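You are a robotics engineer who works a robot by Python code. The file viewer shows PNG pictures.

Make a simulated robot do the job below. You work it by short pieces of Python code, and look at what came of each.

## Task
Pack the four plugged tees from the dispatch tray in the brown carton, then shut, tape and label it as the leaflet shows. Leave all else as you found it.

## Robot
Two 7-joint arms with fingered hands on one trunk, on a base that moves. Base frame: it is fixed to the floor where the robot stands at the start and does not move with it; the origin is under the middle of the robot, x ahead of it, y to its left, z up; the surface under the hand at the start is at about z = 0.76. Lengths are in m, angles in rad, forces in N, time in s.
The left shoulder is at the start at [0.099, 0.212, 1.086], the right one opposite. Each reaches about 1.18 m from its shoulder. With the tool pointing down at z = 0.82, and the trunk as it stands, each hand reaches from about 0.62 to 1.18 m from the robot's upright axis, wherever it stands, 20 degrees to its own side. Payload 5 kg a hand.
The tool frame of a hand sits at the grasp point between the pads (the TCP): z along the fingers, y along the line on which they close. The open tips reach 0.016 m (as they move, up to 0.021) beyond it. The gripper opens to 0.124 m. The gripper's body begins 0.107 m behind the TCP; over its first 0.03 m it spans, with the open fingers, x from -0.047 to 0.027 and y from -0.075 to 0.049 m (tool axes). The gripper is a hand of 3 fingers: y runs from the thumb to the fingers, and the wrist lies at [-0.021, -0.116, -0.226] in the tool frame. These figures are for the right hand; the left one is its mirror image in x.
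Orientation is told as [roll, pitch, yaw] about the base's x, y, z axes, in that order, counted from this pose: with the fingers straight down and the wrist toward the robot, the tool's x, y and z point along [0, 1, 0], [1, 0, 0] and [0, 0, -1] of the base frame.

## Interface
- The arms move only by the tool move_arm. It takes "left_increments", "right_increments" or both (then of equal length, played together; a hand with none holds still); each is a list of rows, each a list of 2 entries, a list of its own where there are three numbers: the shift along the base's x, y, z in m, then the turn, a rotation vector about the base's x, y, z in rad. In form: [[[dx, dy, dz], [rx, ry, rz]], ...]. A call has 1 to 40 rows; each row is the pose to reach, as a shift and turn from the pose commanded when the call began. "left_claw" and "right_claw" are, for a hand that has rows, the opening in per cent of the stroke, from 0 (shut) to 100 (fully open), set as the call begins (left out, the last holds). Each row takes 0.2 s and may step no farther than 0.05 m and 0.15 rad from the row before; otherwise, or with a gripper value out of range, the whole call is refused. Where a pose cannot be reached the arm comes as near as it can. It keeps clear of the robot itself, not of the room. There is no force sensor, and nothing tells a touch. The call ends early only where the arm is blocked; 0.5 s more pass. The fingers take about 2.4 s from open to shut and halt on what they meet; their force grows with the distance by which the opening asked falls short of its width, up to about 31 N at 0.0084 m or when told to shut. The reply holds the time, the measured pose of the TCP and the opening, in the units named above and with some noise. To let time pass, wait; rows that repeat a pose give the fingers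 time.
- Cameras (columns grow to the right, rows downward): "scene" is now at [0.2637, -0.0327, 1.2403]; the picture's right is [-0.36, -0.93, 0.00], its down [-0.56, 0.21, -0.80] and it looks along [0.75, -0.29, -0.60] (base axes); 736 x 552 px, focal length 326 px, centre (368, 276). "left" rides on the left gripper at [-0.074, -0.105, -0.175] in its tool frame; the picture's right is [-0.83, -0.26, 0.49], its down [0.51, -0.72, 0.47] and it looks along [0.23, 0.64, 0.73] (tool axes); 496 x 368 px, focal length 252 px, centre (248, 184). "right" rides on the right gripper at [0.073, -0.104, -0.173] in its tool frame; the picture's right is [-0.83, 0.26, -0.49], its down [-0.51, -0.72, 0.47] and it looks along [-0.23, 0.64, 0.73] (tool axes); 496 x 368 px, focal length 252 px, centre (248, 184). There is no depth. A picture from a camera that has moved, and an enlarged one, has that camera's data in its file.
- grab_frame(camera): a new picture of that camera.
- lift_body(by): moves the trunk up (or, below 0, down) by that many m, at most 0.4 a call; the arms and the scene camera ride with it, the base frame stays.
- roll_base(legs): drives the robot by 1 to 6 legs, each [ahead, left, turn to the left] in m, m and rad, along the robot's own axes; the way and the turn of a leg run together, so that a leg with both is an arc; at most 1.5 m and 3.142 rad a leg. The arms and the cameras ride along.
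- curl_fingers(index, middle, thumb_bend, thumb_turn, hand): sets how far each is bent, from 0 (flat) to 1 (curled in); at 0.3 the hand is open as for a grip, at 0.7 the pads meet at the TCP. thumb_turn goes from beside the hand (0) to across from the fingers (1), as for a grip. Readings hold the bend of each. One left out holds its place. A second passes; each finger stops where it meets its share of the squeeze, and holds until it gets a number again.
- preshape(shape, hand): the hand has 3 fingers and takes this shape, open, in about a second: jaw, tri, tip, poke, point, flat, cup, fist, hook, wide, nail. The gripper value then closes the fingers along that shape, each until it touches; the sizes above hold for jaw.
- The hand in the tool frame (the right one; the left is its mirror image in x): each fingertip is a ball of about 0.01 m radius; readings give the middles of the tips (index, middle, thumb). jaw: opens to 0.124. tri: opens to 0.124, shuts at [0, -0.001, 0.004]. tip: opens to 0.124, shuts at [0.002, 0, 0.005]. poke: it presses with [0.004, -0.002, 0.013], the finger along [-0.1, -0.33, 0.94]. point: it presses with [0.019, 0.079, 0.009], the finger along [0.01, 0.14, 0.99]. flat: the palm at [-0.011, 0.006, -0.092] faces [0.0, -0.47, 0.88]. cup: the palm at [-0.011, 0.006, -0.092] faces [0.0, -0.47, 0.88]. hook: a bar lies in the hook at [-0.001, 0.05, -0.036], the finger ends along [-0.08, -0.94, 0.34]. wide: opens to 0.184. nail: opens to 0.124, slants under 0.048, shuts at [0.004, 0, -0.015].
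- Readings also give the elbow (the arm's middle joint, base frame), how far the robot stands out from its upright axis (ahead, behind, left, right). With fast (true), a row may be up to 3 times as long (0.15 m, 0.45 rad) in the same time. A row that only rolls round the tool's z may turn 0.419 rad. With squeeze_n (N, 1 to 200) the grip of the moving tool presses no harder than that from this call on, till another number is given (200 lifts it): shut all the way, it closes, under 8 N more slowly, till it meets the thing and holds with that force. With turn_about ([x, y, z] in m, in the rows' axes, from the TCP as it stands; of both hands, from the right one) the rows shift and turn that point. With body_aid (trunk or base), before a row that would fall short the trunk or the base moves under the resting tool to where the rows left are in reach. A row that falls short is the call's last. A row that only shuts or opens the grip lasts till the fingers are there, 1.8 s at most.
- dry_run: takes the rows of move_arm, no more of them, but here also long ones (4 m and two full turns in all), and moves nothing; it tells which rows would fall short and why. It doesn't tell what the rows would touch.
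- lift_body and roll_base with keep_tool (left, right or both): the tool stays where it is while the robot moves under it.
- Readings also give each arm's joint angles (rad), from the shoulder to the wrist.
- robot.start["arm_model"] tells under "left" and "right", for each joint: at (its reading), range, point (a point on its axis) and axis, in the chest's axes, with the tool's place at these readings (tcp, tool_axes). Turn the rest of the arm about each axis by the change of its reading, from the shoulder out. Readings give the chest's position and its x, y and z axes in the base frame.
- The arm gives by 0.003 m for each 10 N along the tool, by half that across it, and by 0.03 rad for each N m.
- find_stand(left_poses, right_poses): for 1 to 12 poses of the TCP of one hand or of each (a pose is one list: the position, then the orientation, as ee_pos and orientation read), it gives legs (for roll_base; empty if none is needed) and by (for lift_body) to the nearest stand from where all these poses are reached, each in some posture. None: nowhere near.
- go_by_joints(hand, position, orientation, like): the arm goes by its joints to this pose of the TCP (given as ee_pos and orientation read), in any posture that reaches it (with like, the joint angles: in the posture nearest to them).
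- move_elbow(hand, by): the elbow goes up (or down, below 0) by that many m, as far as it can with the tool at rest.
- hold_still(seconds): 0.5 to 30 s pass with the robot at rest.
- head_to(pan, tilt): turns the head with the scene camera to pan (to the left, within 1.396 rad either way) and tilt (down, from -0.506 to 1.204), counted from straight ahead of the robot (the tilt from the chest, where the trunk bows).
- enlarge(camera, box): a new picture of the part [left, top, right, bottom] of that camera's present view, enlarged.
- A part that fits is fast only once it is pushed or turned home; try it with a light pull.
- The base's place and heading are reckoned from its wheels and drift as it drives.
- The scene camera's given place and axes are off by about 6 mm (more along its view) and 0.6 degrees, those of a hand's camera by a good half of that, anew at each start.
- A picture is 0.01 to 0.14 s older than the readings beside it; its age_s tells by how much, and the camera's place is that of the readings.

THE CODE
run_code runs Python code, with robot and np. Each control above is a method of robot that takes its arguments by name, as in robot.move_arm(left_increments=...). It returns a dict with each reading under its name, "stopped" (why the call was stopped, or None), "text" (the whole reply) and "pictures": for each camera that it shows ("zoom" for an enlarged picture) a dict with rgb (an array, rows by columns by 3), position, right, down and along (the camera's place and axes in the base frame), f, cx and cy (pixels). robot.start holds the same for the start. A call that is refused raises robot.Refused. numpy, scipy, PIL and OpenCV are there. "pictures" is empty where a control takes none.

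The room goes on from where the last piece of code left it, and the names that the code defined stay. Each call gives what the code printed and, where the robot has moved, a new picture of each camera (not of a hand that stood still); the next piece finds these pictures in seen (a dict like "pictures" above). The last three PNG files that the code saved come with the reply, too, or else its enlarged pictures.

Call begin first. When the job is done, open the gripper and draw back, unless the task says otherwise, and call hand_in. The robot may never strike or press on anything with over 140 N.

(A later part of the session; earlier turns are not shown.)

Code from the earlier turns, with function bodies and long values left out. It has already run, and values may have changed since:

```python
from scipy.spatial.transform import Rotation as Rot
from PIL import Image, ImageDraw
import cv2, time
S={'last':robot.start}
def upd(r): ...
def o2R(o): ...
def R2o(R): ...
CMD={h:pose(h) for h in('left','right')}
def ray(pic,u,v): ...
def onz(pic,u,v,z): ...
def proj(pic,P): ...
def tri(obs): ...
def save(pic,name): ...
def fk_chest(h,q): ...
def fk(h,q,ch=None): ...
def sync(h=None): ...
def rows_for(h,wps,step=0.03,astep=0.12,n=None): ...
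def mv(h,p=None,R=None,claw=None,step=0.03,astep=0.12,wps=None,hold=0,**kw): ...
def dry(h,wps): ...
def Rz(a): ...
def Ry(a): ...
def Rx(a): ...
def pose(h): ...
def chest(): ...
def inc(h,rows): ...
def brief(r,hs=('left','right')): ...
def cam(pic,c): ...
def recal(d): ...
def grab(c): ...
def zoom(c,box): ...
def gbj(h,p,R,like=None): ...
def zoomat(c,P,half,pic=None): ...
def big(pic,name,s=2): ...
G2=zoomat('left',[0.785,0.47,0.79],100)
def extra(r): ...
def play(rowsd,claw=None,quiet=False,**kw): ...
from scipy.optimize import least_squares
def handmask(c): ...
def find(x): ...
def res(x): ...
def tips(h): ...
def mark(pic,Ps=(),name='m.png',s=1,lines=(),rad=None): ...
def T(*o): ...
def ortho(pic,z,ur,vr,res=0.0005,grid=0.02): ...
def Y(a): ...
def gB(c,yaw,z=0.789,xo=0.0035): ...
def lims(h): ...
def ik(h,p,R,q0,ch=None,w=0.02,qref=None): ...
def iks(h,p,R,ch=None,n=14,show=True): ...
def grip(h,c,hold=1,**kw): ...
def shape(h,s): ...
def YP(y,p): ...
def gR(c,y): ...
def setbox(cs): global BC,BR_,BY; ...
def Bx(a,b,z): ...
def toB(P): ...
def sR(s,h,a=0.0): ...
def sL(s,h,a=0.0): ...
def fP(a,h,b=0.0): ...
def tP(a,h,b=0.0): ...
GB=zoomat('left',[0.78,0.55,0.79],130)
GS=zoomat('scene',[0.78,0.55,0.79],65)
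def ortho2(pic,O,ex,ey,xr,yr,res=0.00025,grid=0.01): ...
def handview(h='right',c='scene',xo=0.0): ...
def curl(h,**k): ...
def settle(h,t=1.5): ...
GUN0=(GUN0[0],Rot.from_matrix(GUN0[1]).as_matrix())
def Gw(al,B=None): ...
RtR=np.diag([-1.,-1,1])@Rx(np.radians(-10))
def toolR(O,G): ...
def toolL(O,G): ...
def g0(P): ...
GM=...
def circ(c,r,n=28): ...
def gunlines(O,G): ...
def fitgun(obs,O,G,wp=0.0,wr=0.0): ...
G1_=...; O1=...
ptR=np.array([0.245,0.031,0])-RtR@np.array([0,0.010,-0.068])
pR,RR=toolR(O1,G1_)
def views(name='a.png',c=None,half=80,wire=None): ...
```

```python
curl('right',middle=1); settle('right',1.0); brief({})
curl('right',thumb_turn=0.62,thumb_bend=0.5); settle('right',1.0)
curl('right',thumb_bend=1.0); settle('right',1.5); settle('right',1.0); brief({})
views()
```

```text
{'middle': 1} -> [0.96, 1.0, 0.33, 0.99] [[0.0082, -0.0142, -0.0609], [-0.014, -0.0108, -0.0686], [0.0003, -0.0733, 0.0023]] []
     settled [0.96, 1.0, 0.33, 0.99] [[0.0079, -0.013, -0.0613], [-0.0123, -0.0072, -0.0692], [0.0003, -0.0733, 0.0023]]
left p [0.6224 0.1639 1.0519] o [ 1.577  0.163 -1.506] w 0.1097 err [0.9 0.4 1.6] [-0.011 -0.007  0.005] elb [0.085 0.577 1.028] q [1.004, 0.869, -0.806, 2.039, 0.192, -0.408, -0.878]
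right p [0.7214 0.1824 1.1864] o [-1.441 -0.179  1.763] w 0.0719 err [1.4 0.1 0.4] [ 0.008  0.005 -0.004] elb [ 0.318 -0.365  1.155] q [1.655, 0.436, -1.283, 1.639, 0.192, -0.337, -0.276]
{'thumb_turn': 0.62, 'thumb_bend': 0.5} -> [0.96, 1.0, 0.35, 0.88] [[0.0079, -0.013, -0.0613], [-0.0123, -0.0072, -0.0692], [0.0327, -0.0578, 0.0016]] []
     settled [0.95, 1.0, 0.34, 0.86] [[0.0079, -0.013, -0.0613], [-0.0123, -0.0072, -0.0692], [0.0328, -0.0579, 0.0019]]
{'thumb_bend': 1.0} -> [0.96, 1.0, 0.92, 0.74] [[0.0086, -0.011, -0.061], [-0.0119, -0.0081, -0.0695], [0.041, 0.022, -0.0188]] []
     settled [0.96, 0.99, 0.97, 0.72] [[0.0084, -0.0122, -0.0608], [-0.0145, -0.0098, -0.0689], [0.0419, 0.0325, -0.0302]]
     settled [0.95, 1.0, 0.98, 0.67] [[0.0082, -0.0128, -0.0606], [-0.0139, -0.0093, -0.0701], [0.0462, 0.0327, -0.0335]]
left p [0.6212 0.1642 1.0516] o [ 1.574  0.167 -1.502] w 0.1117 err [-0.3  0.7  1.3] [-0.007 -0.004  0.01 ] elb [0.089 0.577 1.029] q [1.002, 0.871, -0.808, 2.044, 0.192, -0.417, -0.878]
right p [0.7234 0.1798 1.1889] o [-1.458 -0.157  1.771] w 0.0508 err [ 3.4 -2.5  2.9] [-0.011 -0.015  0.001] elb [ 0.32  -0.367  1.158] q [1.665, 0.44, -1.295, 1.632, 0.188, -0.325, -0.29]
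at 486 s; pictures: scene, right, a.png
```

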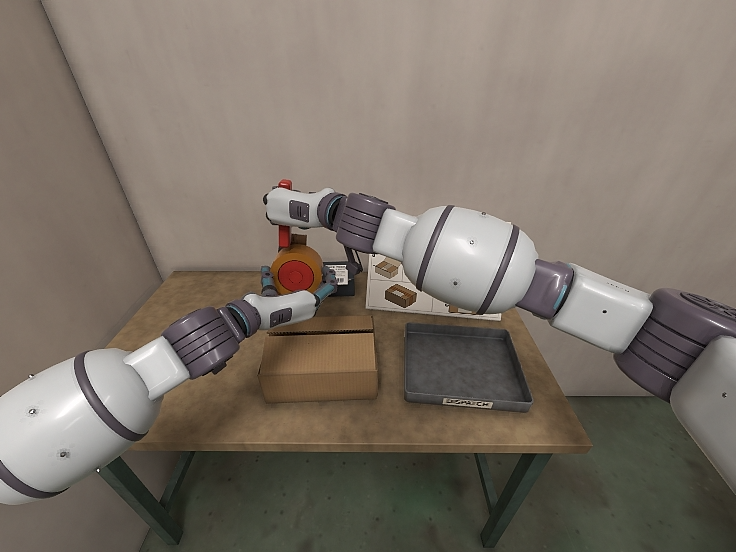

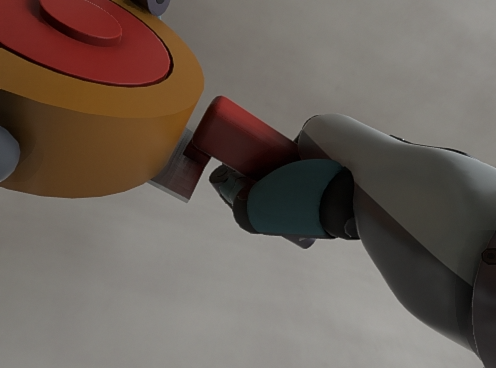

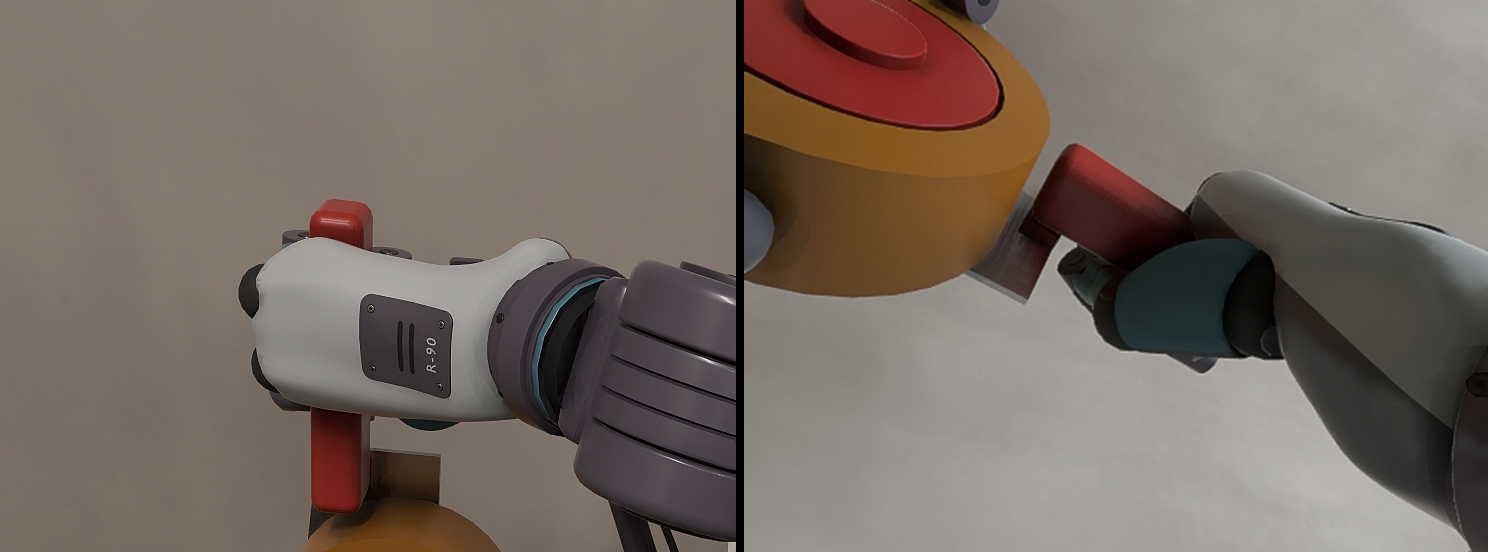

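```python
def flowmm(a,b,box):
    x0,y0,x1,y1=box; A=cv2.cvtColor(a['rgb'].astype(np.uint8),cv2.COLOR_RGB2HSV)[...,1].astype('f4'); B=cv2.cvtColor(b['rgb'].astype(np.uint8),cv2.COLOR_RGB2HSV)[...,1].astype('f4')
    m=cv2.matchTemplate(B,A[y0:y1,x0:x1],cv2.TM_CCOEFF_NORMED); _,s,_,l=cv2.minMaxLoc(m); return (l[0]-x0,l[1]-y0,round(s,2))
Ra=grab('right')
grip('left',100,hold=3); brief({},['right']); Rb=grab('right'); print(flowmm(Ra,Rb,(140,90,240,205)))
p0,RLc=CMD['left']; ims=[Rb['rgb']]
for d in(0.008,0.014,0.020,0.026,0.032):
    mv('left',p0+d*RLc[:,1],RLc,step=0.004,hold=1); brief({},['right']); Rc=grab('right'); print('   d',d,flowmm(Rb,Rc,(140,90,240,205)),S['last']['right_bend'],S['last']['left_fingertips'][2]); ims.append(Rc['rgb'])
mv('left',p0,RLc,step=0.006,hold=1); brief({},['right']); Rc=grab('right'); print('back',flowmm(Rb,Rc,(140,90,240,205)))
Image.fromarray(np.hstack([ims[0],ims[-1],Rc['rgb']]).astype(np.uint8)).save('a.png')
```

```text
left p [0.6224 0.1632 1.0519] o [ 1.568  0.178 -1.512] w 0.1133 err [ 0.9 -0.3  1.6] [0.003 0.003 0.001] elb [0.087 0.58  1.035] q [1.026, 0.88, -0.829, 2.039, 0.213, -0.415, -0.888]
  tips [[-0.0092, 0.071, 0.0039], [0.015, 0.0708, 0.0058], [-0.0007, -0.0694, 0.0022]] bend [0.3, 0.3, 0.36, 0.97]
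right p [0.7212 0.1837 1.1867] o [-1.462 -0.158  1.773] w 0.0508 err [1.3 1.4 0.7] [-0.009 -0.019  0.002] elb [ 0.315 -0.369  1.151] q [1.656, 0.438, -1.29, 1.637, 0.18, -0.323, -0.29]
(0, -5, 0.96)
left p [0.6225 0.1569 1.0507] o [ 1.57   0.178 -1.513] w 0.1127 err [0.5 1.3 1.8] [ 0.003  0.001 -0.001] elb [0.091 0.575 1.032] q [1.026, 0.864, -0.833, 2.039, 0.204, -0.424, -0.89]
right p [0.7213 0.1832 1.187 ] o [-1.463 -0.149  1.78 ] w 0.0506 err [1.4 0.9 1. ] [-0.018 -0.022  0.009] elb [ 0.314 -0.37   1.163] q [1.667, 0.443, -1.302, 1.635, 0.188, -0.312, -0.293]
   d 0.008 (0, 1, 0.99) [0.95, 1.0, 0.97, 0.64] [-0.0007, -0.0694, 0.0022]
left p [0.623  0.1506 1.0488] o [ 1.57   0.178 -1.512] w 0.1149 err [0.7 0.9 0.9] [0.003 0.001 0.   ] elb [0.096 0.573 1.026] q [1.025, 0.852, -0.833, 2.037, 0.195, -0.433, -0.892]
right p [0.7217 0.1818 1.1862] o [-1.462 -0.142  1.789] w 0.0501 err [ 1.8 -0.5  0.2] [-0.024 -0.023  0.019] elb [ 0.316 -0.372  1.162] q [1.677, 0.447, -1.314, 1.632, 0.197, -0.302, -0.298]
   d 0.014 (0, 3, 0.96) [0.95, 1.0, 0.97, 0.65] [0.0001, -0.0732, 0.0002]
left p [0.6226 0.145  1.0487] o [ 1.57   0.178 -1.512] w 0.1143 err [0.  1.2 1.9] [0.003 0.001 0.   ] elb [0.097 0.567 1.023] q [1.025, 0.841, -0.834, 2.035, 0.19, -0.442, -0.892]
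right p [0.7226 0.1801 1.1845] o [-1.464 -0.132  1.796] w 0.0516 err [ 2.6 -2.2 -1.5] [-0.034 -0.027  0.025] elb [ 0.317 -0.373  1.172] q [1.689, 0.452, -1.33, 1.63, 0.209, -0.291, -0.304]
   d 0.02 (-1, 2, 0.96) [0.95, 1.0, 0.96, 0.64] [-0.0009, -0.0729, 0.0009]
left p [0.6232 0.1403 1.0464] o [ 1.57   0.177 -1.513] w 0.1132 err [0.2 2.4 0.6] [ 0.002  0.001 -0.001] elb [0.1   0.565 1.022] q [1.025, 0.831, -0.836, 2.033, 0.185, -0.445, -0.894]
right p [0.7222 0.1793 1.1849] o [-1.466 -0.12   1.805] w 0.052 err [ 2.2 -3.  -1.1] [-0.045 -0.031  0.034] elb [ 0.317 -0.376  1.174] q [1.705, 0.459, -1.347, 1.628, 0.223, -0.279, -0.309]
   d 0.026 (-1, 3, 0.95) [0.96, 1.0, 0.96, 0.63] [0.0003, -0.0717, 0.0009]
left p [0.6235 0.1341 1.0469] o [ 1.568  0.177 -1.512] w 0.1129 err [0.2 2.  2.2] [0.002 0.003 0.001] elb [0.1   0.56  1.016] q [1.025, 0.817, -0.838, 2.033, 0.176, -0.457, -0.894]
right p [0.7236 0.1804 1.1856] o [-1.466 -0.123  1.805] w 0.0501 err [ 3.7 -1.9 -0.4] [-0.042 -0.031  0.034] elb [ 0.319 -0.372  1.172] q [1.7, 0.456, -1.342, 1.627, 0.216, -0.281, -0.307]
   d 0.032 (-1, 6, 0.87) [0.95, 0.99, 0.96, 0.64] [0.0003, -0.0717, 0.0009]
left p [0.6225 0.1624 1.0518] o [ 1.57   0.177 -1.512] w 0.1135 err [ 1.  -1.1  1.5] [0.002 0.001 0.   ] elb [0.093 0.579 1.033] q [1.025, 0.878, -0.829, 2.04, 0.209, -0.417, -0.885]
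right p [0.7227 0.182  1.1859] o [-1.46  -0.161  1.774] w 0.0518 err [ 2.7 -0.3 -0.1] [-0.006 -0.017  0.004] elb [ 0.315 -0.366  1.156] q [1.656, 0.438, -1.288, 1.637, 0.182, -0.325, -0.288]
back (-1, 1, 0.99)
at 499 s; pictures: scene, a.png
```

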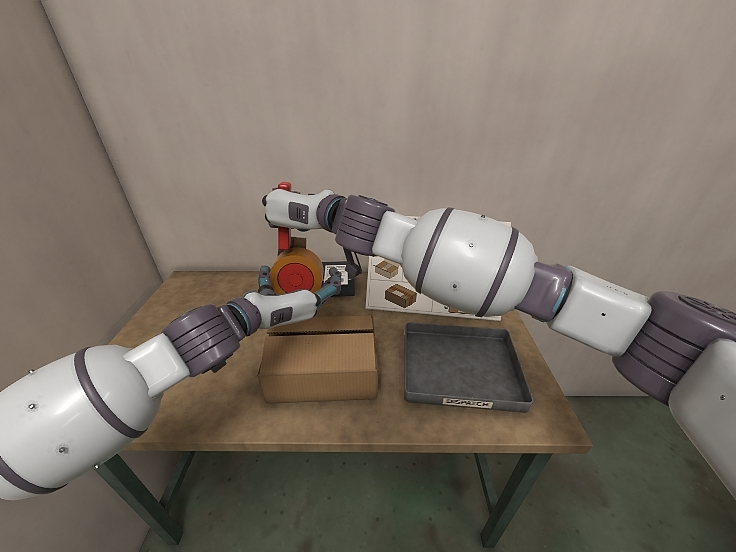

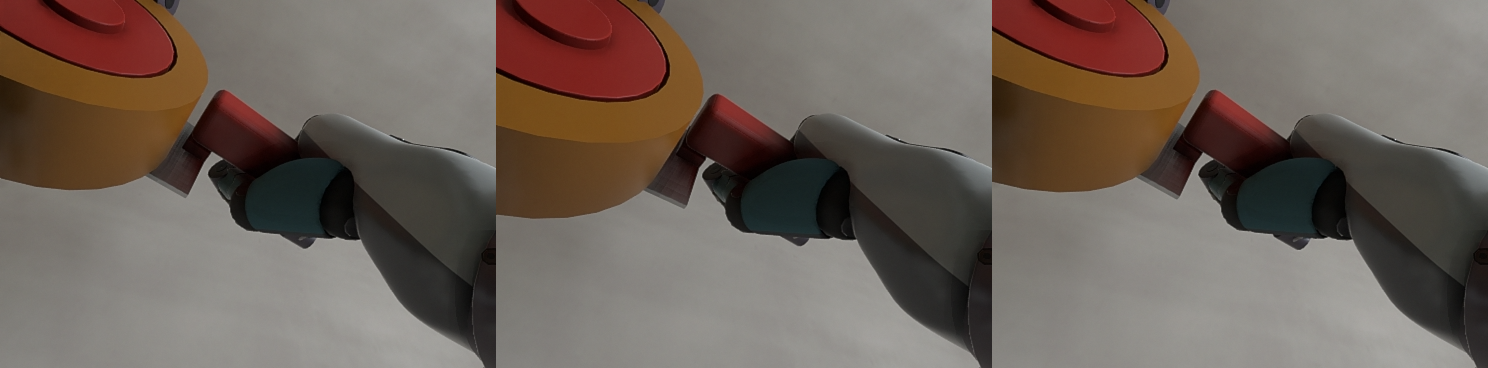

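```python
p0,RLc=CMD['left']
mv('left',wps=[(p0-0.055*RLc[:,2]-0.003*RLc[:,1],RLc),(p0-0.07*RLc[:,2]+[0,0.12,-0.02],RLc)],step=0.015)
mv('left',[0.56,0.42,1.0],YP(-35,-25),step=0.03)
pr_,Rr_=pose('right'); Gn=Rr_@RtR.T; On=pr_-Gn@ptR
SG=zoomat('scene',On+Gn@[0.12,0.03,0],95); LG=grab('left'); LZ=zoomat('left',On+Gn@[0.10,0.03,0],130,LG); RG=grab('right')
mark(SG,[],'a.png',1.5,gunlines(On,Gn)); mark(LZ,[],'b.png',2,gunlines(On,Gn)); mark(RG,[],'c.png',2,gunlines(On,Gn))
```

```text
left p [0.5502 0.2792 1.0307] o [ 1.571  0.177 -1.515] w 0.1206 err [-1.4 -0.2  0.4] [ 0.002 -0.    -0.003] elb [-0.028  0.655  1.088] q [0.717, 1.138, -0.609, 2.131, 0.131, -0.201, -0.749]
left p [0.5604 0.4199 1.0014] o [-0.009 -0.435 -0.606] w 0.1206 err [ 0.4 -0.1  1.4] [-0.006  0.006  0.001] elb [-0.011  0.683  1.182] q [1.042, 1.311, -0.745, 1.787, 1.789, -0.503, -0.494]
at 507 s; pictures: scene, left, a.png, b.png, c.png
```

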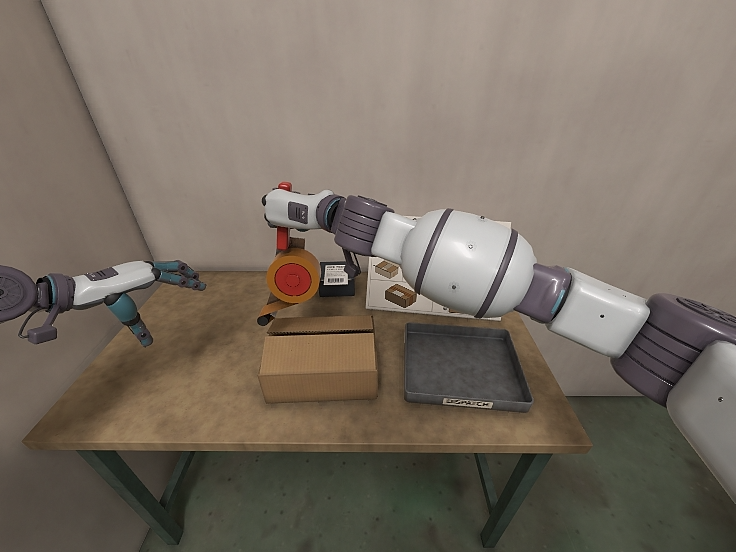

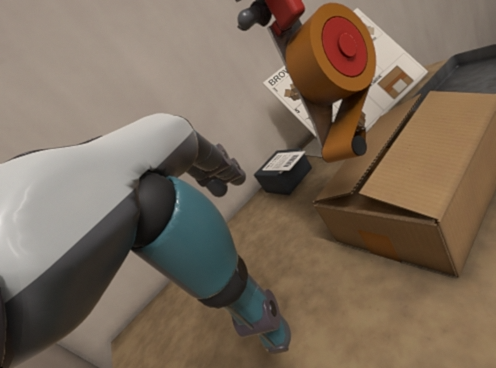

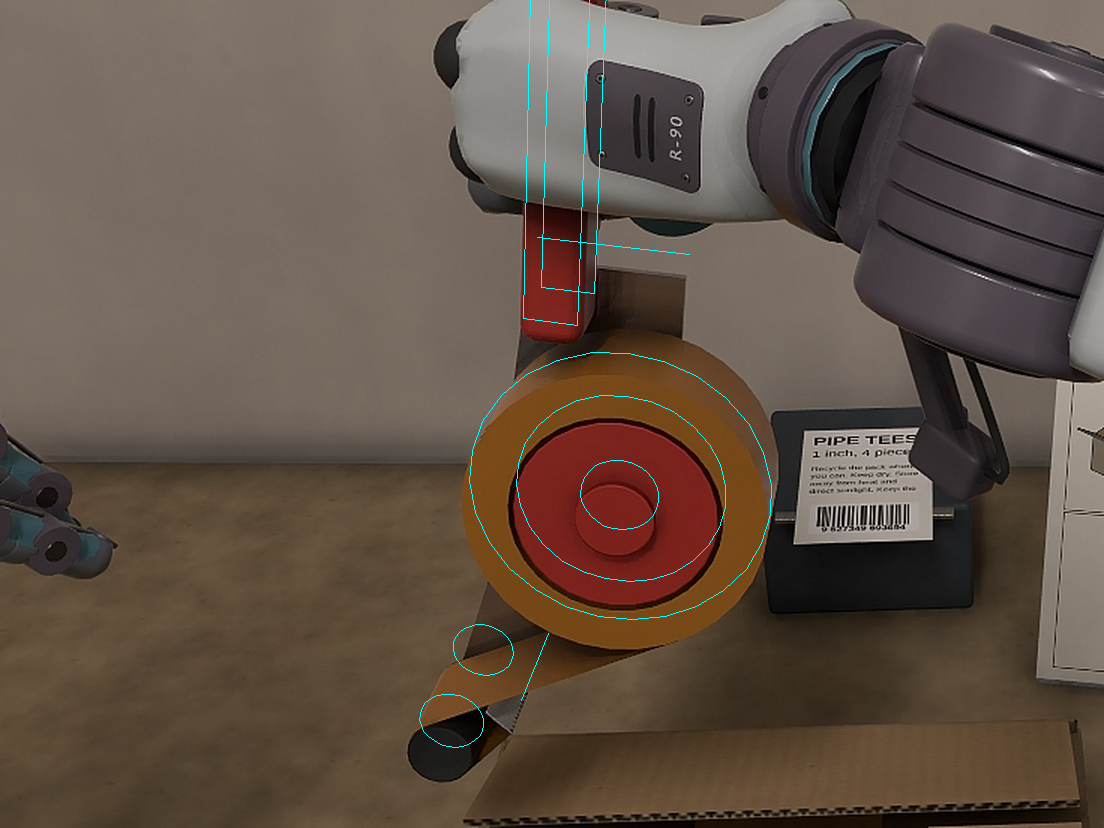

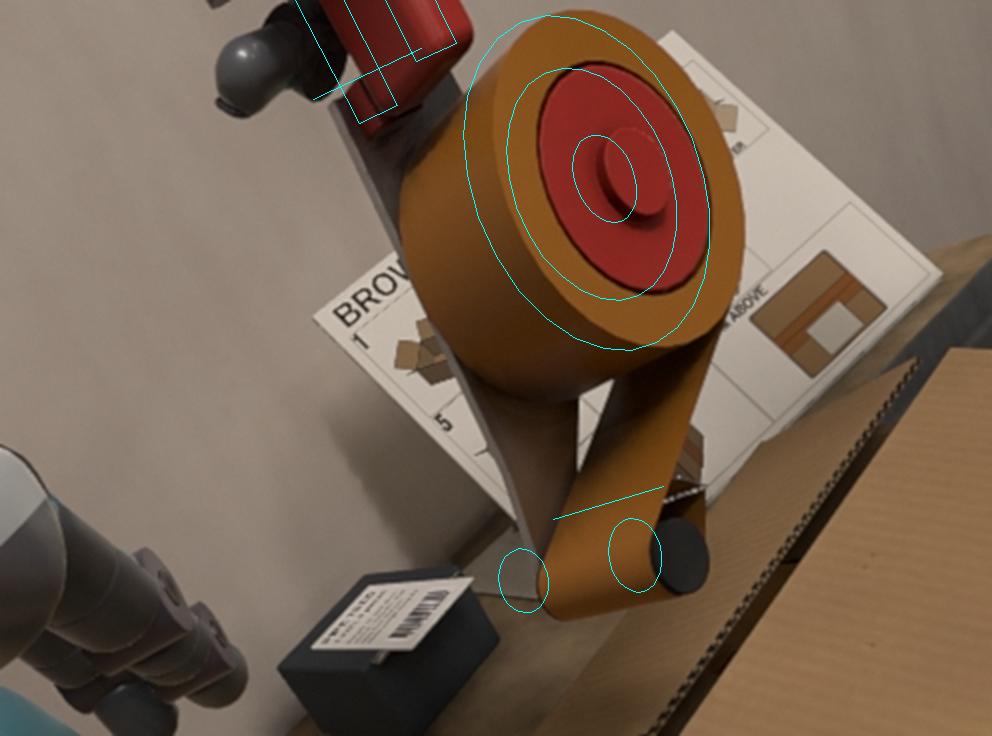

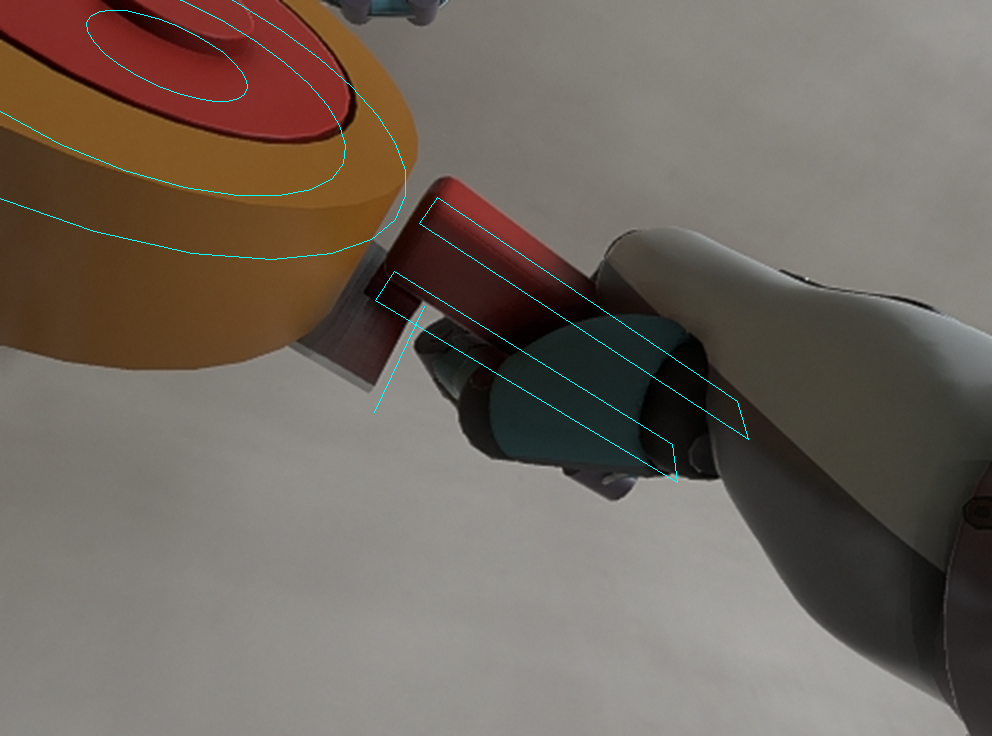

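```python
def redcontour(pic,O,G,band=0.005):
    im=pic['rgb'].astype(float); red=(im[...,0]-1.9*im[...,1]>8)&(im[...,1]<1.35*im[...,2]+6)
    cs,_=cv2.findContours(red.astype(np.uint8),cv2.RETR_EXTERNAL,cv2.CHAIN_APPROX_NONE); out=[]
    H,W=red.shape
    for c in cs:
        if len(c)<60: continue
        for u,v in c[::3,0]:
            if u<2 or v<2 or u>W-3 or v>H-3: continue
            q=onplane(pic,u+.5,v+.5,O,G,-0.0245); r=np.hypot(q[0]-0.1056,q[1]-0.0596)
            if abs(r-0.036)<band: out.append((u+.5,v+.5))
    return np.array(out)
def onplane(pic,u,v,O,G,e3):
    p,d=ray(pic,u,v); p=G.T@(p-O); d=G.T@d; return p+d*(e3-p[2])/d[2]
def discres(pic,C,O,G):
    d=pic['along']+np.outer((C[:,0]-pic['cx'])/pic['f'],pic['right'])+np.outer((C[:,1]-pic['cy'])/pic['f'],pic['down'])
    p=G.T@(pic['position']-O); d=d@G; q=p+d*((-0.0245-p[2])/d[:,2])[:,None]; return np.hypot(q[:,0]-0.1056,q[:,1]-0.0596)
for pic in(GS,GB,G2):
    C=redcontour(pic,*GUN0); r=discres(pic,C,*GUN0); print(len(C),r.mean(),r.std())
RD_=0.0360
def fitgun2(obs,pics,O,G,wd=3.0,prior=None,pr=True):
    for it in range(2):
        Cs=[redcontour(p,O,G,0.005 if it==0 else 0.002) for p in pics]
        def f(x):
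            Q=Rot.from_rotvec(x[3:6]).as_matrix()@G; P=O+x[:3]
            a=[(proj(pic,P+Q@(GM[k] if isinstance(k,str) else np.array(k)))-np.array([u,v])/s)*((O-pic['position'])@pic['along'])/pic['f']*1000 for pic,s,k,u,v in obs]
            for j,(p,C) in enumerate(zip(pics,Cs)):
                if len(C)>10:
                    r=(discres(p,C,P,Q)-RD_)*1000; a.append((r-r.mean())*wd*4/np.sqrt(len(C))); a.append([r.mean()*2])
            if prior: a.append(prior(P,Q))
            return np.concatenate(a)
        so=least_squares(f,np.zeros(6),loss='soft_l1'); O=O+so.x[:3]; G=Rot.from_rotvec(so.x[3:6]).as_matrix()@G
    if pr: print('pts',np.round(so.fun[:2*len(obs)],1),'disc',[(len(C),round(float(discres(p,C,O,G).mean()),4),round(float(discres(p,C,O,G).std()*1000),2)) for p,C in zip(pics,Cs) if len(C)>10])
    return O,G
obs=[(SG,1.5,'roller',440,754),(SG,1.5,'hub',615,518),(SG,1.5,'pl2',687,276),(SG,1.5,'blade',511,734),(LZ,2,'roller',680,556),(LZ,2,'hub',637,171),(LZ,2,'pl1',334,101),(LZ,2,'blade',706,487),(RG,2,'pl2',372,388)]
O2,G2_=fitgun(obs,On,Gn)
O3,G3_=fitgun2(obs,[SG,LZ,RG],O2,G2_); print(O3-O2,np.degrees(Rot.from_matrix(G2_.T@G3_).as_rotvec()))
print('gun in tool',Rr_.T@(O3-pr_),np.degrees(Rot.from_matrix(Gn.T@G3_).as_rotvec()))
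mark(SG,[],'a.png',1.5,gunlines(O3,G3_)); mark(LZ,[],'b.png',2,gunlines(O3,G3_)); mark(RG,[],'c.png',2,gunlines(O3,G3_))
```

```text
145 0.03643557889109921 0.000861523858622088
100 0.03575869424290414 0.00039735037913552016
140 0.03590644057652478 0.00046212840972611975
res mm [ 0.2 -0.9 -0.5  0.2 -0.8  0.2  0.2 -1.3  0.2  0.2  0.4  0.   0.3 -0.2  0.3 -0.6 -1.3 -0.5] shift [-0.0162  0.0004 -0.0022] rot deg [0.0553 2.2151 0.5539]
pts [-0.2 -0.9 -1.   0.  -2.1 -0.4 -0.2 -1.4  0.3  0.   0.3 -0.4 -0.1 -1.2  0.2 -0.7 -0.  -1.2] disc [(122, 0.0366, 0.57), (98, 0.036, 0.49), (60, 0.0365, 0.49)]
[-0.0004  0.0005  0.0006] [ 0.7109  0.3509 -0.0696]
gun in tool [ 0.2492  0.0443 -0.0783] [ 0.952  -1.9188  0.0133]
at 507 s; pictures: a.png, b.png, c.png
```

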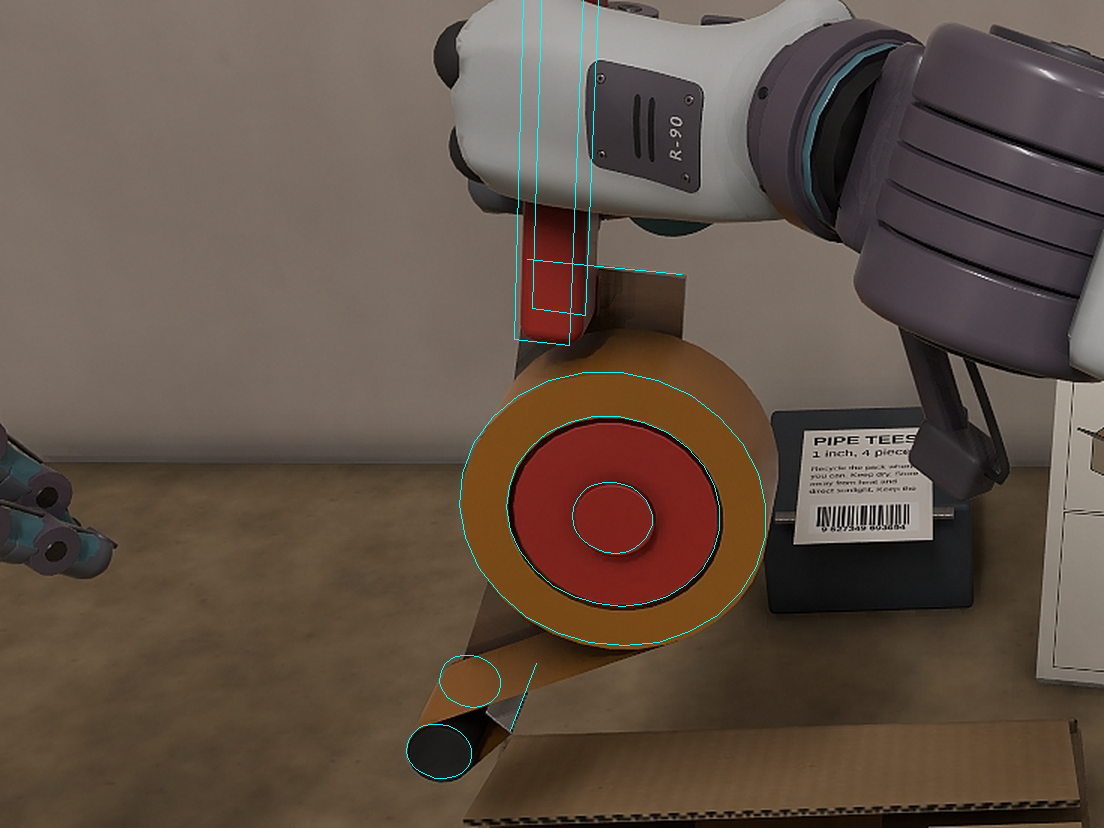

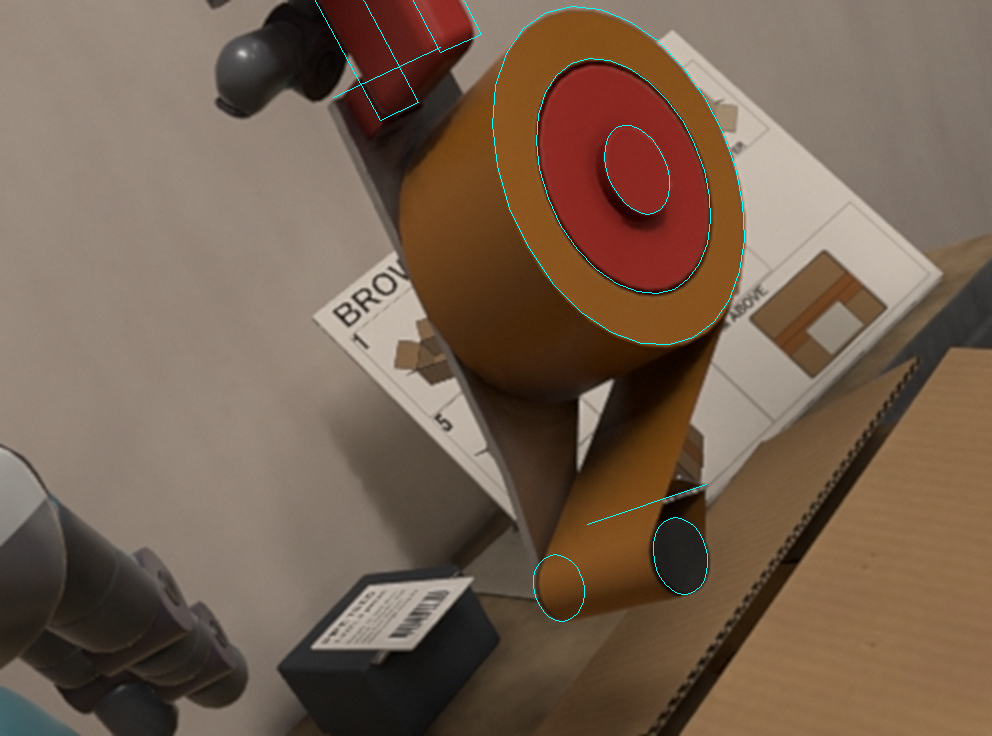

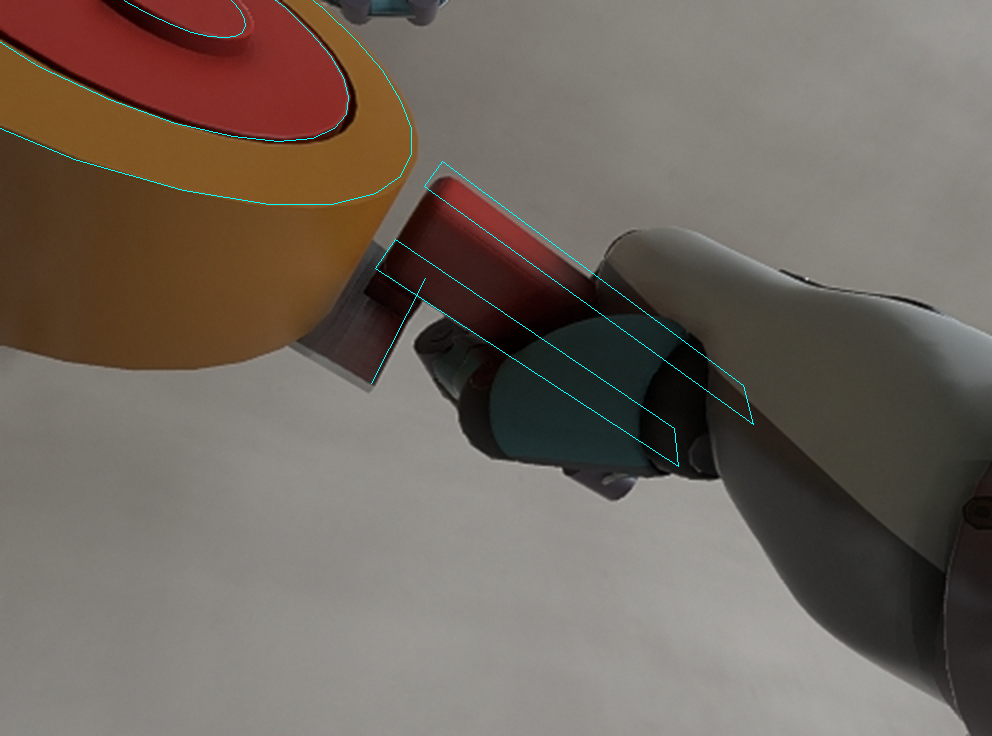

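```python
Og=(O2+O3)/2; Gg=Rot.from_matrix([G2_,G3_]).mean().as_matrix()
GT=[Rr_.T@(Og-pr_),Rr_.T@Gg]   # gun in tool
RG_ref=RG
BC=np.array([0.6085,0.1275,0]); BY=np.radians(3.5); BR_=Rz(BY); RF=BR_@Y(0)
def tool_for(O,G): R=G@GT[1].T; return O-R@GT[0],R
def gun_now(): p,R=pose('right'); return p+R@GT[0],R@GT[1]
def gun_cmd(): p,R=CMD['right']; return p+R@GT[0],R@GT[1]
def gstate(O,G):
    q=toB(O); Gb=BR_.T@G; return 'a %.4f b %.4f z %.4f | al %.1f yaw %.1f tilt %.1f'%(q[0],q[1],q[2],np.degrees(np.arctan2(Gb[2,0],Gb[1,0])),np.degrees(np.arcsin(Gb[1,2])),np.degrees(np.arcsin(Gb[2,2])))
GC=dict(a=0.0,yaw=0.0,tilt=0.0)
def gpose(b,z,al):
    return Bx(GC['a'],b,z), BR_@Rz(np.radians(GC['yaw']))@Ry(-np.radians(GC['tilt']))@Gw(al,np.eye(3))
def grows(wps,step=0.01,astep=0.05):
    O,G=gun_cmd(); rows=[]
    for w in wps:
        P,Q=gpose(*w); rv=Rot.from_matrix(Q@G.T).as_rotvec(); k=max(1,int(np.ceil(max(np.linalg.norm(P-O)/step,np.linalg.norm(rv)/astep)-1e-6)))
        for i in range(1,k+1): rows.append(tool_for(O+(P-O)*i/k,Rot.from_rotvec(rv*i/k).as_matrix()@G))
        O,G=P,Q
    return rows
def gmv(*wps,step=0.01,astep=0.05,hold=1,quiet=True):
    rows=grows(wps,step,astep); rows+=[rows[-1]]*hold; r=play({'right':rows},quiet=quiet)
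    print('cmd ',gstate(*gun_cmd())); print('tool',gstate(*gun_now()),'q',S['last']['right_joint angles']); return r
r=upd(robot.move_elbow(hand='left',by=-0.15)); brief(r,['left'])
print(gstate(*gun_now()))
print(dry('right',[tool_for(*gpose(*w)) for w in[(0.1,0.97,95),(-0.17,0.95,90),(-0.17,0.818,90),(-0.14,0.818,90),(-0.14,0.877,95),(-0.1,0.875,100),(0.05,0.875,90),(0.14,0.875,45),(0.14,0.79,35),(0.14,0.79,65)]]))
gmv((0.10,0.97,95),(-0.175,0.95,90),step=0.02,quiet=False)
```

```text
left p [0.5605 0.4203 1.0018] o [-0.005 -0.436 -0.607] w 0.1206 err [0.5 0.3 1.8] [-0.004  0.003  0.002] elb [-0.013  0.622  1.034] q [0.688, 0.972, -0.089, 1.789, 1.466, -0.895, -0.459]
a -0.0020 b 0.1168 z 0.9593 | al 98.8 yaw -0.2 tilt -10.2
every row is in reach
right fingertips at the last pose, as now bent (base frame): [[0.676, 0.154, 1.033], [0.668, 0.166, 1.052], [0.701, 0.179, 0.976]]
right p [ 0.6967 -0.0735  1.2021] o [-1.608  0.005  1.795] w 0.052 err [ 0.7 -0.5 -0.2] [ 0.002 -0.001 -0.001] elb [ 0.195 -0.556  1.204] q [1.703, 0.927, -1.36, 1.826, 0.173, -0.021, -0.356]
cmd  a -0.0000 b -0.1750 z 0.9500 | al 90.0 yaw -0.0 tilt 0.0
tool a 0.0009 b -0.1750 z 0.9498 | al 90.1 yaw -0.1 tilt 0.1 q [1.703, 0.927, -1.36, 1.826, 0.173, -0.021, -0.356]
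at 513 s; pictures: scene, right
```

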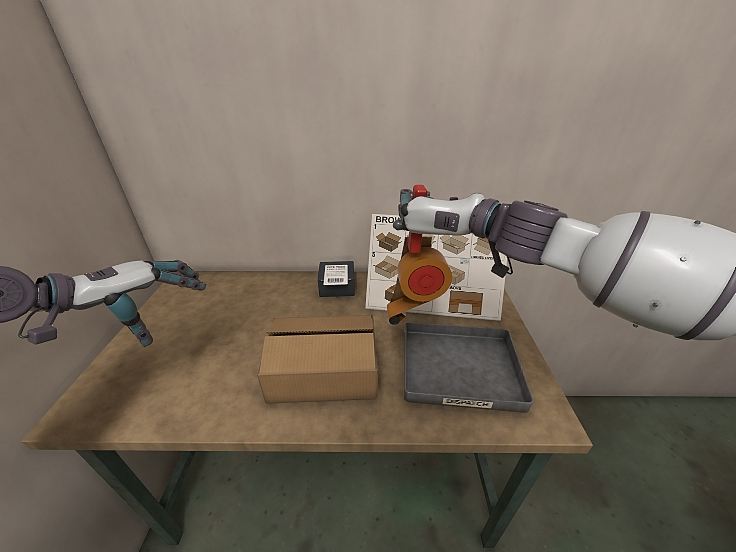

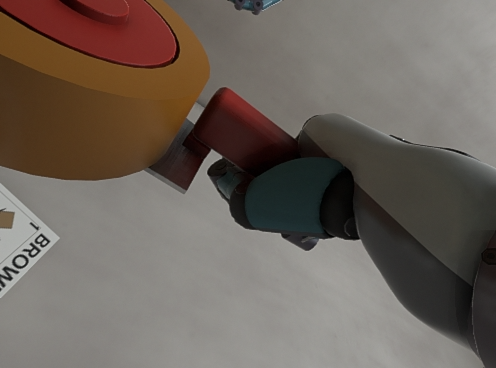

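```python
def backp(pic,C,O,G,e3):
    d=pic['along']+np.outer((C[:,0]-pic['cx'])/pic['f'],pic['right'])+np.outer((C[:,1]-pic['cy'])/pic['f'],pic['down'])
    p=G.T@(pic['position']-O); d=d@G; return p+d*((e3-p[2])/d[:,2])[:,None],p
def allcont(mask,minlen=40):
    cs,_=cv2.findContours(mask.astype(np.uint8),cv2.RETR_EXTERNAL,cv2.CHAIN_APPROX_NONE); H,W=mask.shape
    C=np.vstack([c[::2,0] for c in cs if len(c)>minlen]+[np.zeros((0,2))])+.5
    return C[(C[:,0]>3)&(C[:,1]>3)&(C[:,0]<W-3)&(C[:,1]<H-3)]
RC_=np.array([0.1056,0.0596])
def seatfit(pic,O,G):
    im=cv2.GaussianBlur(pic['rgb'].astype('f4'),(0,0),0.8)
    red=allcont((im[...,0]-1.9*im[...,1]>8)&(im[...,1]<1.35*im[...,2]+6))
    org=allcont((im[...,0]>1.75*im[...,2]+3)&(im[...,0]>1.2*im[...,1]))
    hp=np.array([0.245,0.031,0]); P0_=O+G@hp; G0_=G
    for band in(0.012,0.005,0.002):
        sets=[]
        q,_=backp(pic,red,O,G,-0.0245); r=np.linalg.norm(q[:,:2]-RC_,axis=1); sets.append((red[abs(r-0.036)<band],-0.0245,0.036))
        q,c=backp(pic,org,O,G,0.0235); d=q[:,:2]-RC_; r=np.linalg.norm(d,axis=1); cd=(c[:2]-RC_); 
        sets.append((org[(abs(r-0.054)<band)&(d@cd/r>0.075)],0.0235,0.054))
        q,c=backp(pic,org,O,G,-0.0245); d=q[:,:2]-RC_; r=np.linalg.norm(d,axis=1)
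        sets.append((org[(abs(r-0.054)<band)&(d@cd/r<0.045)&(d[:,0]>0.02)],-0.0245,0.054))
        def f(x):
            Q=G@Rot.from_rotvec(x[3:]).as_matrix(); P=O+G@hp+x[:3]; Oq=P-Q@hp
            a=[(np.linalg.norm(backp(pic,C,Oq,Q,e)[0][:,:2]-RC_,axis=1)-R)*1000*6/np.sqrt(len(C)) for C,e,R in sets if len(C)>5]
            return np.concatenate(a+[(P-P0_)*1000/1.0,Rot.from_matrix(G0_.T@Q).as_rotvec()*[30,5,5]])
        so=least_squares(f,np.zeros(6),loss='soft_l1'); P=O+G@hp+so.x[:3]; G=G@Rot.from_rotvec(so.x[3:]).as_matrix(); O=P-G@hp
    return O,G,[len(s[0]) for s in sets],so.cost
def camframe(pic): return pic['position'],np.array([pic['right'],pic['down'],pic['along']]).T
GT0=[GT[0].copy(),GT[1].copy()]
cp,cR=camframe(RG_ref); GCAM=[cR.T@(Og-cp),cR.T@Gg]
Of,Gf,n,c=seatfit(RG_ref,Og,Gg); BIAS=[Gf.T@(Og-Of),Gf.T@Gg]; print('bias',BIAS[0],np.degrees(Rot.from_matrix(BIAS[1]).as_rotvec()),n,c)
def seat(pr=True):
    pic=grab('right'); cp,cR=camframe(pic); O0,G0=cp+cR@GCAM[0],cR@GCAM[1]
    O,G,n,c=seatfit(pic,O0,G0); O=O+G@BIAS[0]; G=G@BIAS[1]; S['rpic']=pic
    if pr: print('seat',gstate(O,G),'| slip mm',np.round(G0.T@(O-O0)*1000,1),'deg',np.round(np.degrees(Rot.from_matrix(G0.T@G).as_rotvec()),1),n,round(c,1))
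    return O,G
for i in range(3): Os,Gs=seat()
hold=Bx(0.0,0.095,0.0)
print(dry('left',[(hold+[0,0.02,1.0],RF),(hold+[0,0,0.88],RF)]))
mv('left',wps=[(hold+[0,0.06,1.0],RF),(hold+[0,0,0.94],RF)],claw=30,hold=2)
mv('left',hold+[0,0,0.885],RF,step=0.008)
mv('left',hold+[0,0,0.874],RF,step=0.004,hold=1); print(tips('left'))
SG=zoomat('scene',Os+Gs@[0.06,0.0,0],95); LG=grab('left'); LZ=zoomat('left',Os+Gs@[0.05,0.03,0],90,LG)
mark(SG,[],'a.png',1.5,gunlines(Os,Gs)); mark(LZ,[],'b.png',2,gunlines(Os,Gs))
```

```text
bias [-0.0018  0.0031  0.0018] [-0.6455  0.5626 -0.6592] [115, 78, 31] 7.918452624124572
seat a 0.0009 b -0.1720 z 0.9500 | al 91.1 yaw -0.2 tilt 0.0 | slip mm [ 0.6 -4.7 -0.1] deg [-0.2  0.   1.1] [119, 80, 29] 10.1
seat a 0.0008 b -0.1721 z 0.9499 | al 91.0 yaw -0.2 tilt 0.0 | slip mm [ 0.6 -4.6 -0.2] deg [-0.1  0.   1.1] [118, 80, 29] 10.9
seat a 0.0007 b -0.1722 z 0.9499 | al 91.0 yaw -0.2 tilt -0.0 | slip mm [ 0.6 -4.5 -0.3] deg [-0.1 -0.   1.1] [118, 79, 30] 10.3
every row is in reach
left fingertips at the last pose, as now bent (base frame): [[0.708, 0.036, 0.877], [0.713, 0.06, 0.876], [0.57, 0.073, 0.879]]
left p [0.6033 0.2241 0.9423] o [0.001 0.003 0.06 ] w 0.0381 err [0.6 1.8 2.3] [ 0.001  0.003 -0.001] elb [0.162 0.477 0.988] q [1.091, 0.593, -0.581, 1.836, 0.49, -1.546, 0.668]
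left p [0.6033 0.2223 0.889 ] o [-0.001  0.001  0.06 ] w 0.038 err [ 0.6 -0.   4. ] [-0.001  0.001 -0.001] elb [0.143 0.476 0.97 ] q [1.025, 0.586, -0.595, 1.803, 0.443, -1.457, 0.67]
left p [0.6031 0.2224 0.8792] o [-0.005 -0.002  0.06 ] w 0.0377 err [0.4 0.1 5.2] [-0.005 -0.002 -0.001] elb [0.139 0.475 0.964] q [1.014, 0.583, -0.599, 1.796, 0.433, -1.442, 0.674]
[[0.6303 0.2158 0.8742]
 [0.6299 0.2386 0.8758]
 [0.5739 0.221  0.8765]]
at 519 s; pictures: scene, left, a.png, b.png
```

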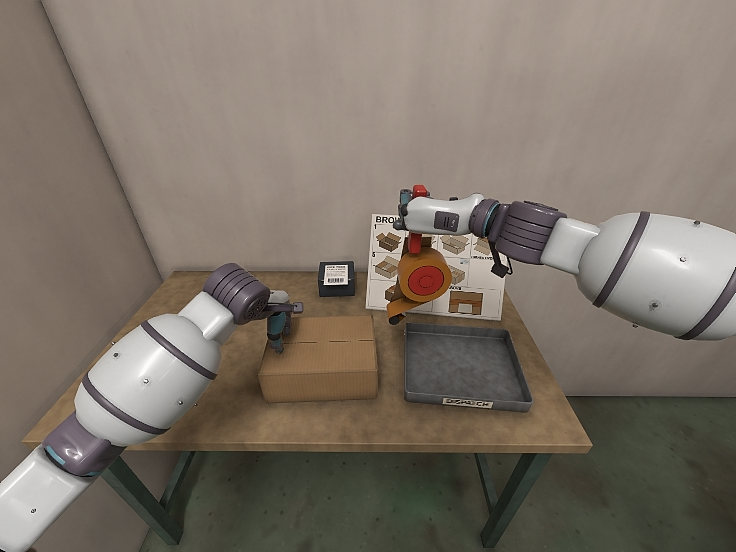

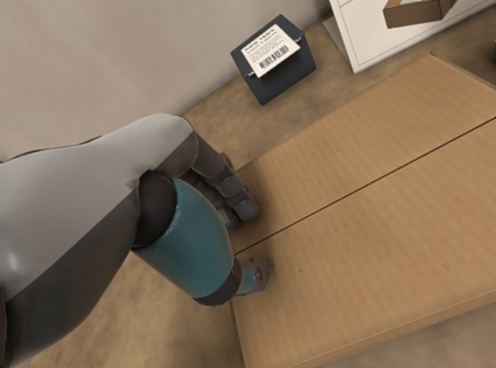

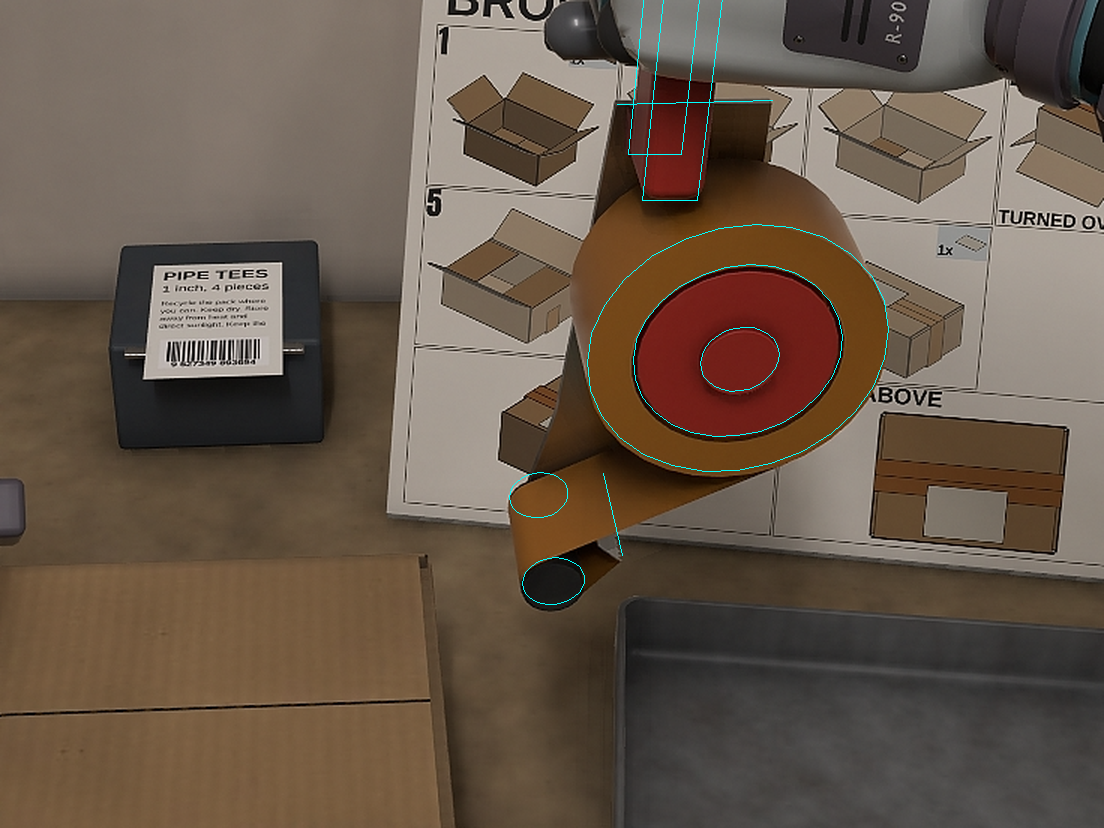

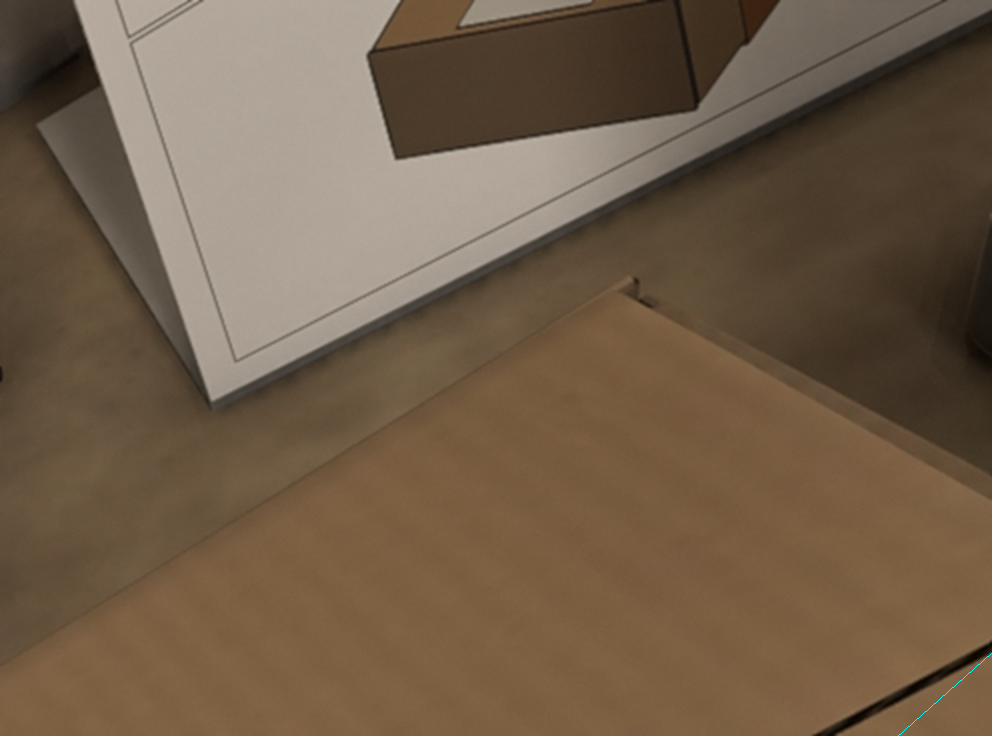

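```python
def reseat():
    O,G=seat(False); p,R=pose('right'); GT[0]=R.T@(O-p); GT[1]=R.T@G
mv('left',hold+[0,0,0.872],RF,step=0.004,quiet=True)
reseat(); GC['a']=0.001
gmv((-0.165,0.90,90),(-0.162,0.819,90),(-0.153,0.819,90),step=0.012)
def look(name='a.png',half=62,wire=True,c=None,s=1.4):
    O,G=seat(); z=zoomat('scene',(O+G@[0.02,0,0]) if c is None else c,half); S['zs']=z
    L=gunlines(O,G)[:2] if wire else []
    mark(z,[],name,s,L); return O,G
O,G=look()
```

```text
cmd  a 0.0010 b -0.1530 z 0.8190 | al 90.0 yaw -0.0 tilt 0.0
tool a 0.0014 b -0.1514 z 0.8207 | al 90.3 yaw -0.2 tilt 0.3 q [1.358, 0.822, -1.155, 1.756, 0.024, 0.017, -0.473]
seat a -0.0013 b -0.1497 z 0.8199 | al 90.5 yaw -0.2 tilt -0.1 | slip mm [ 0.4 -4.8 -2.2] deg [-0.1 -0.6  1.2] [115, 80, 30] 11.5
at 523 s; pictures: scene, right, a.png
```

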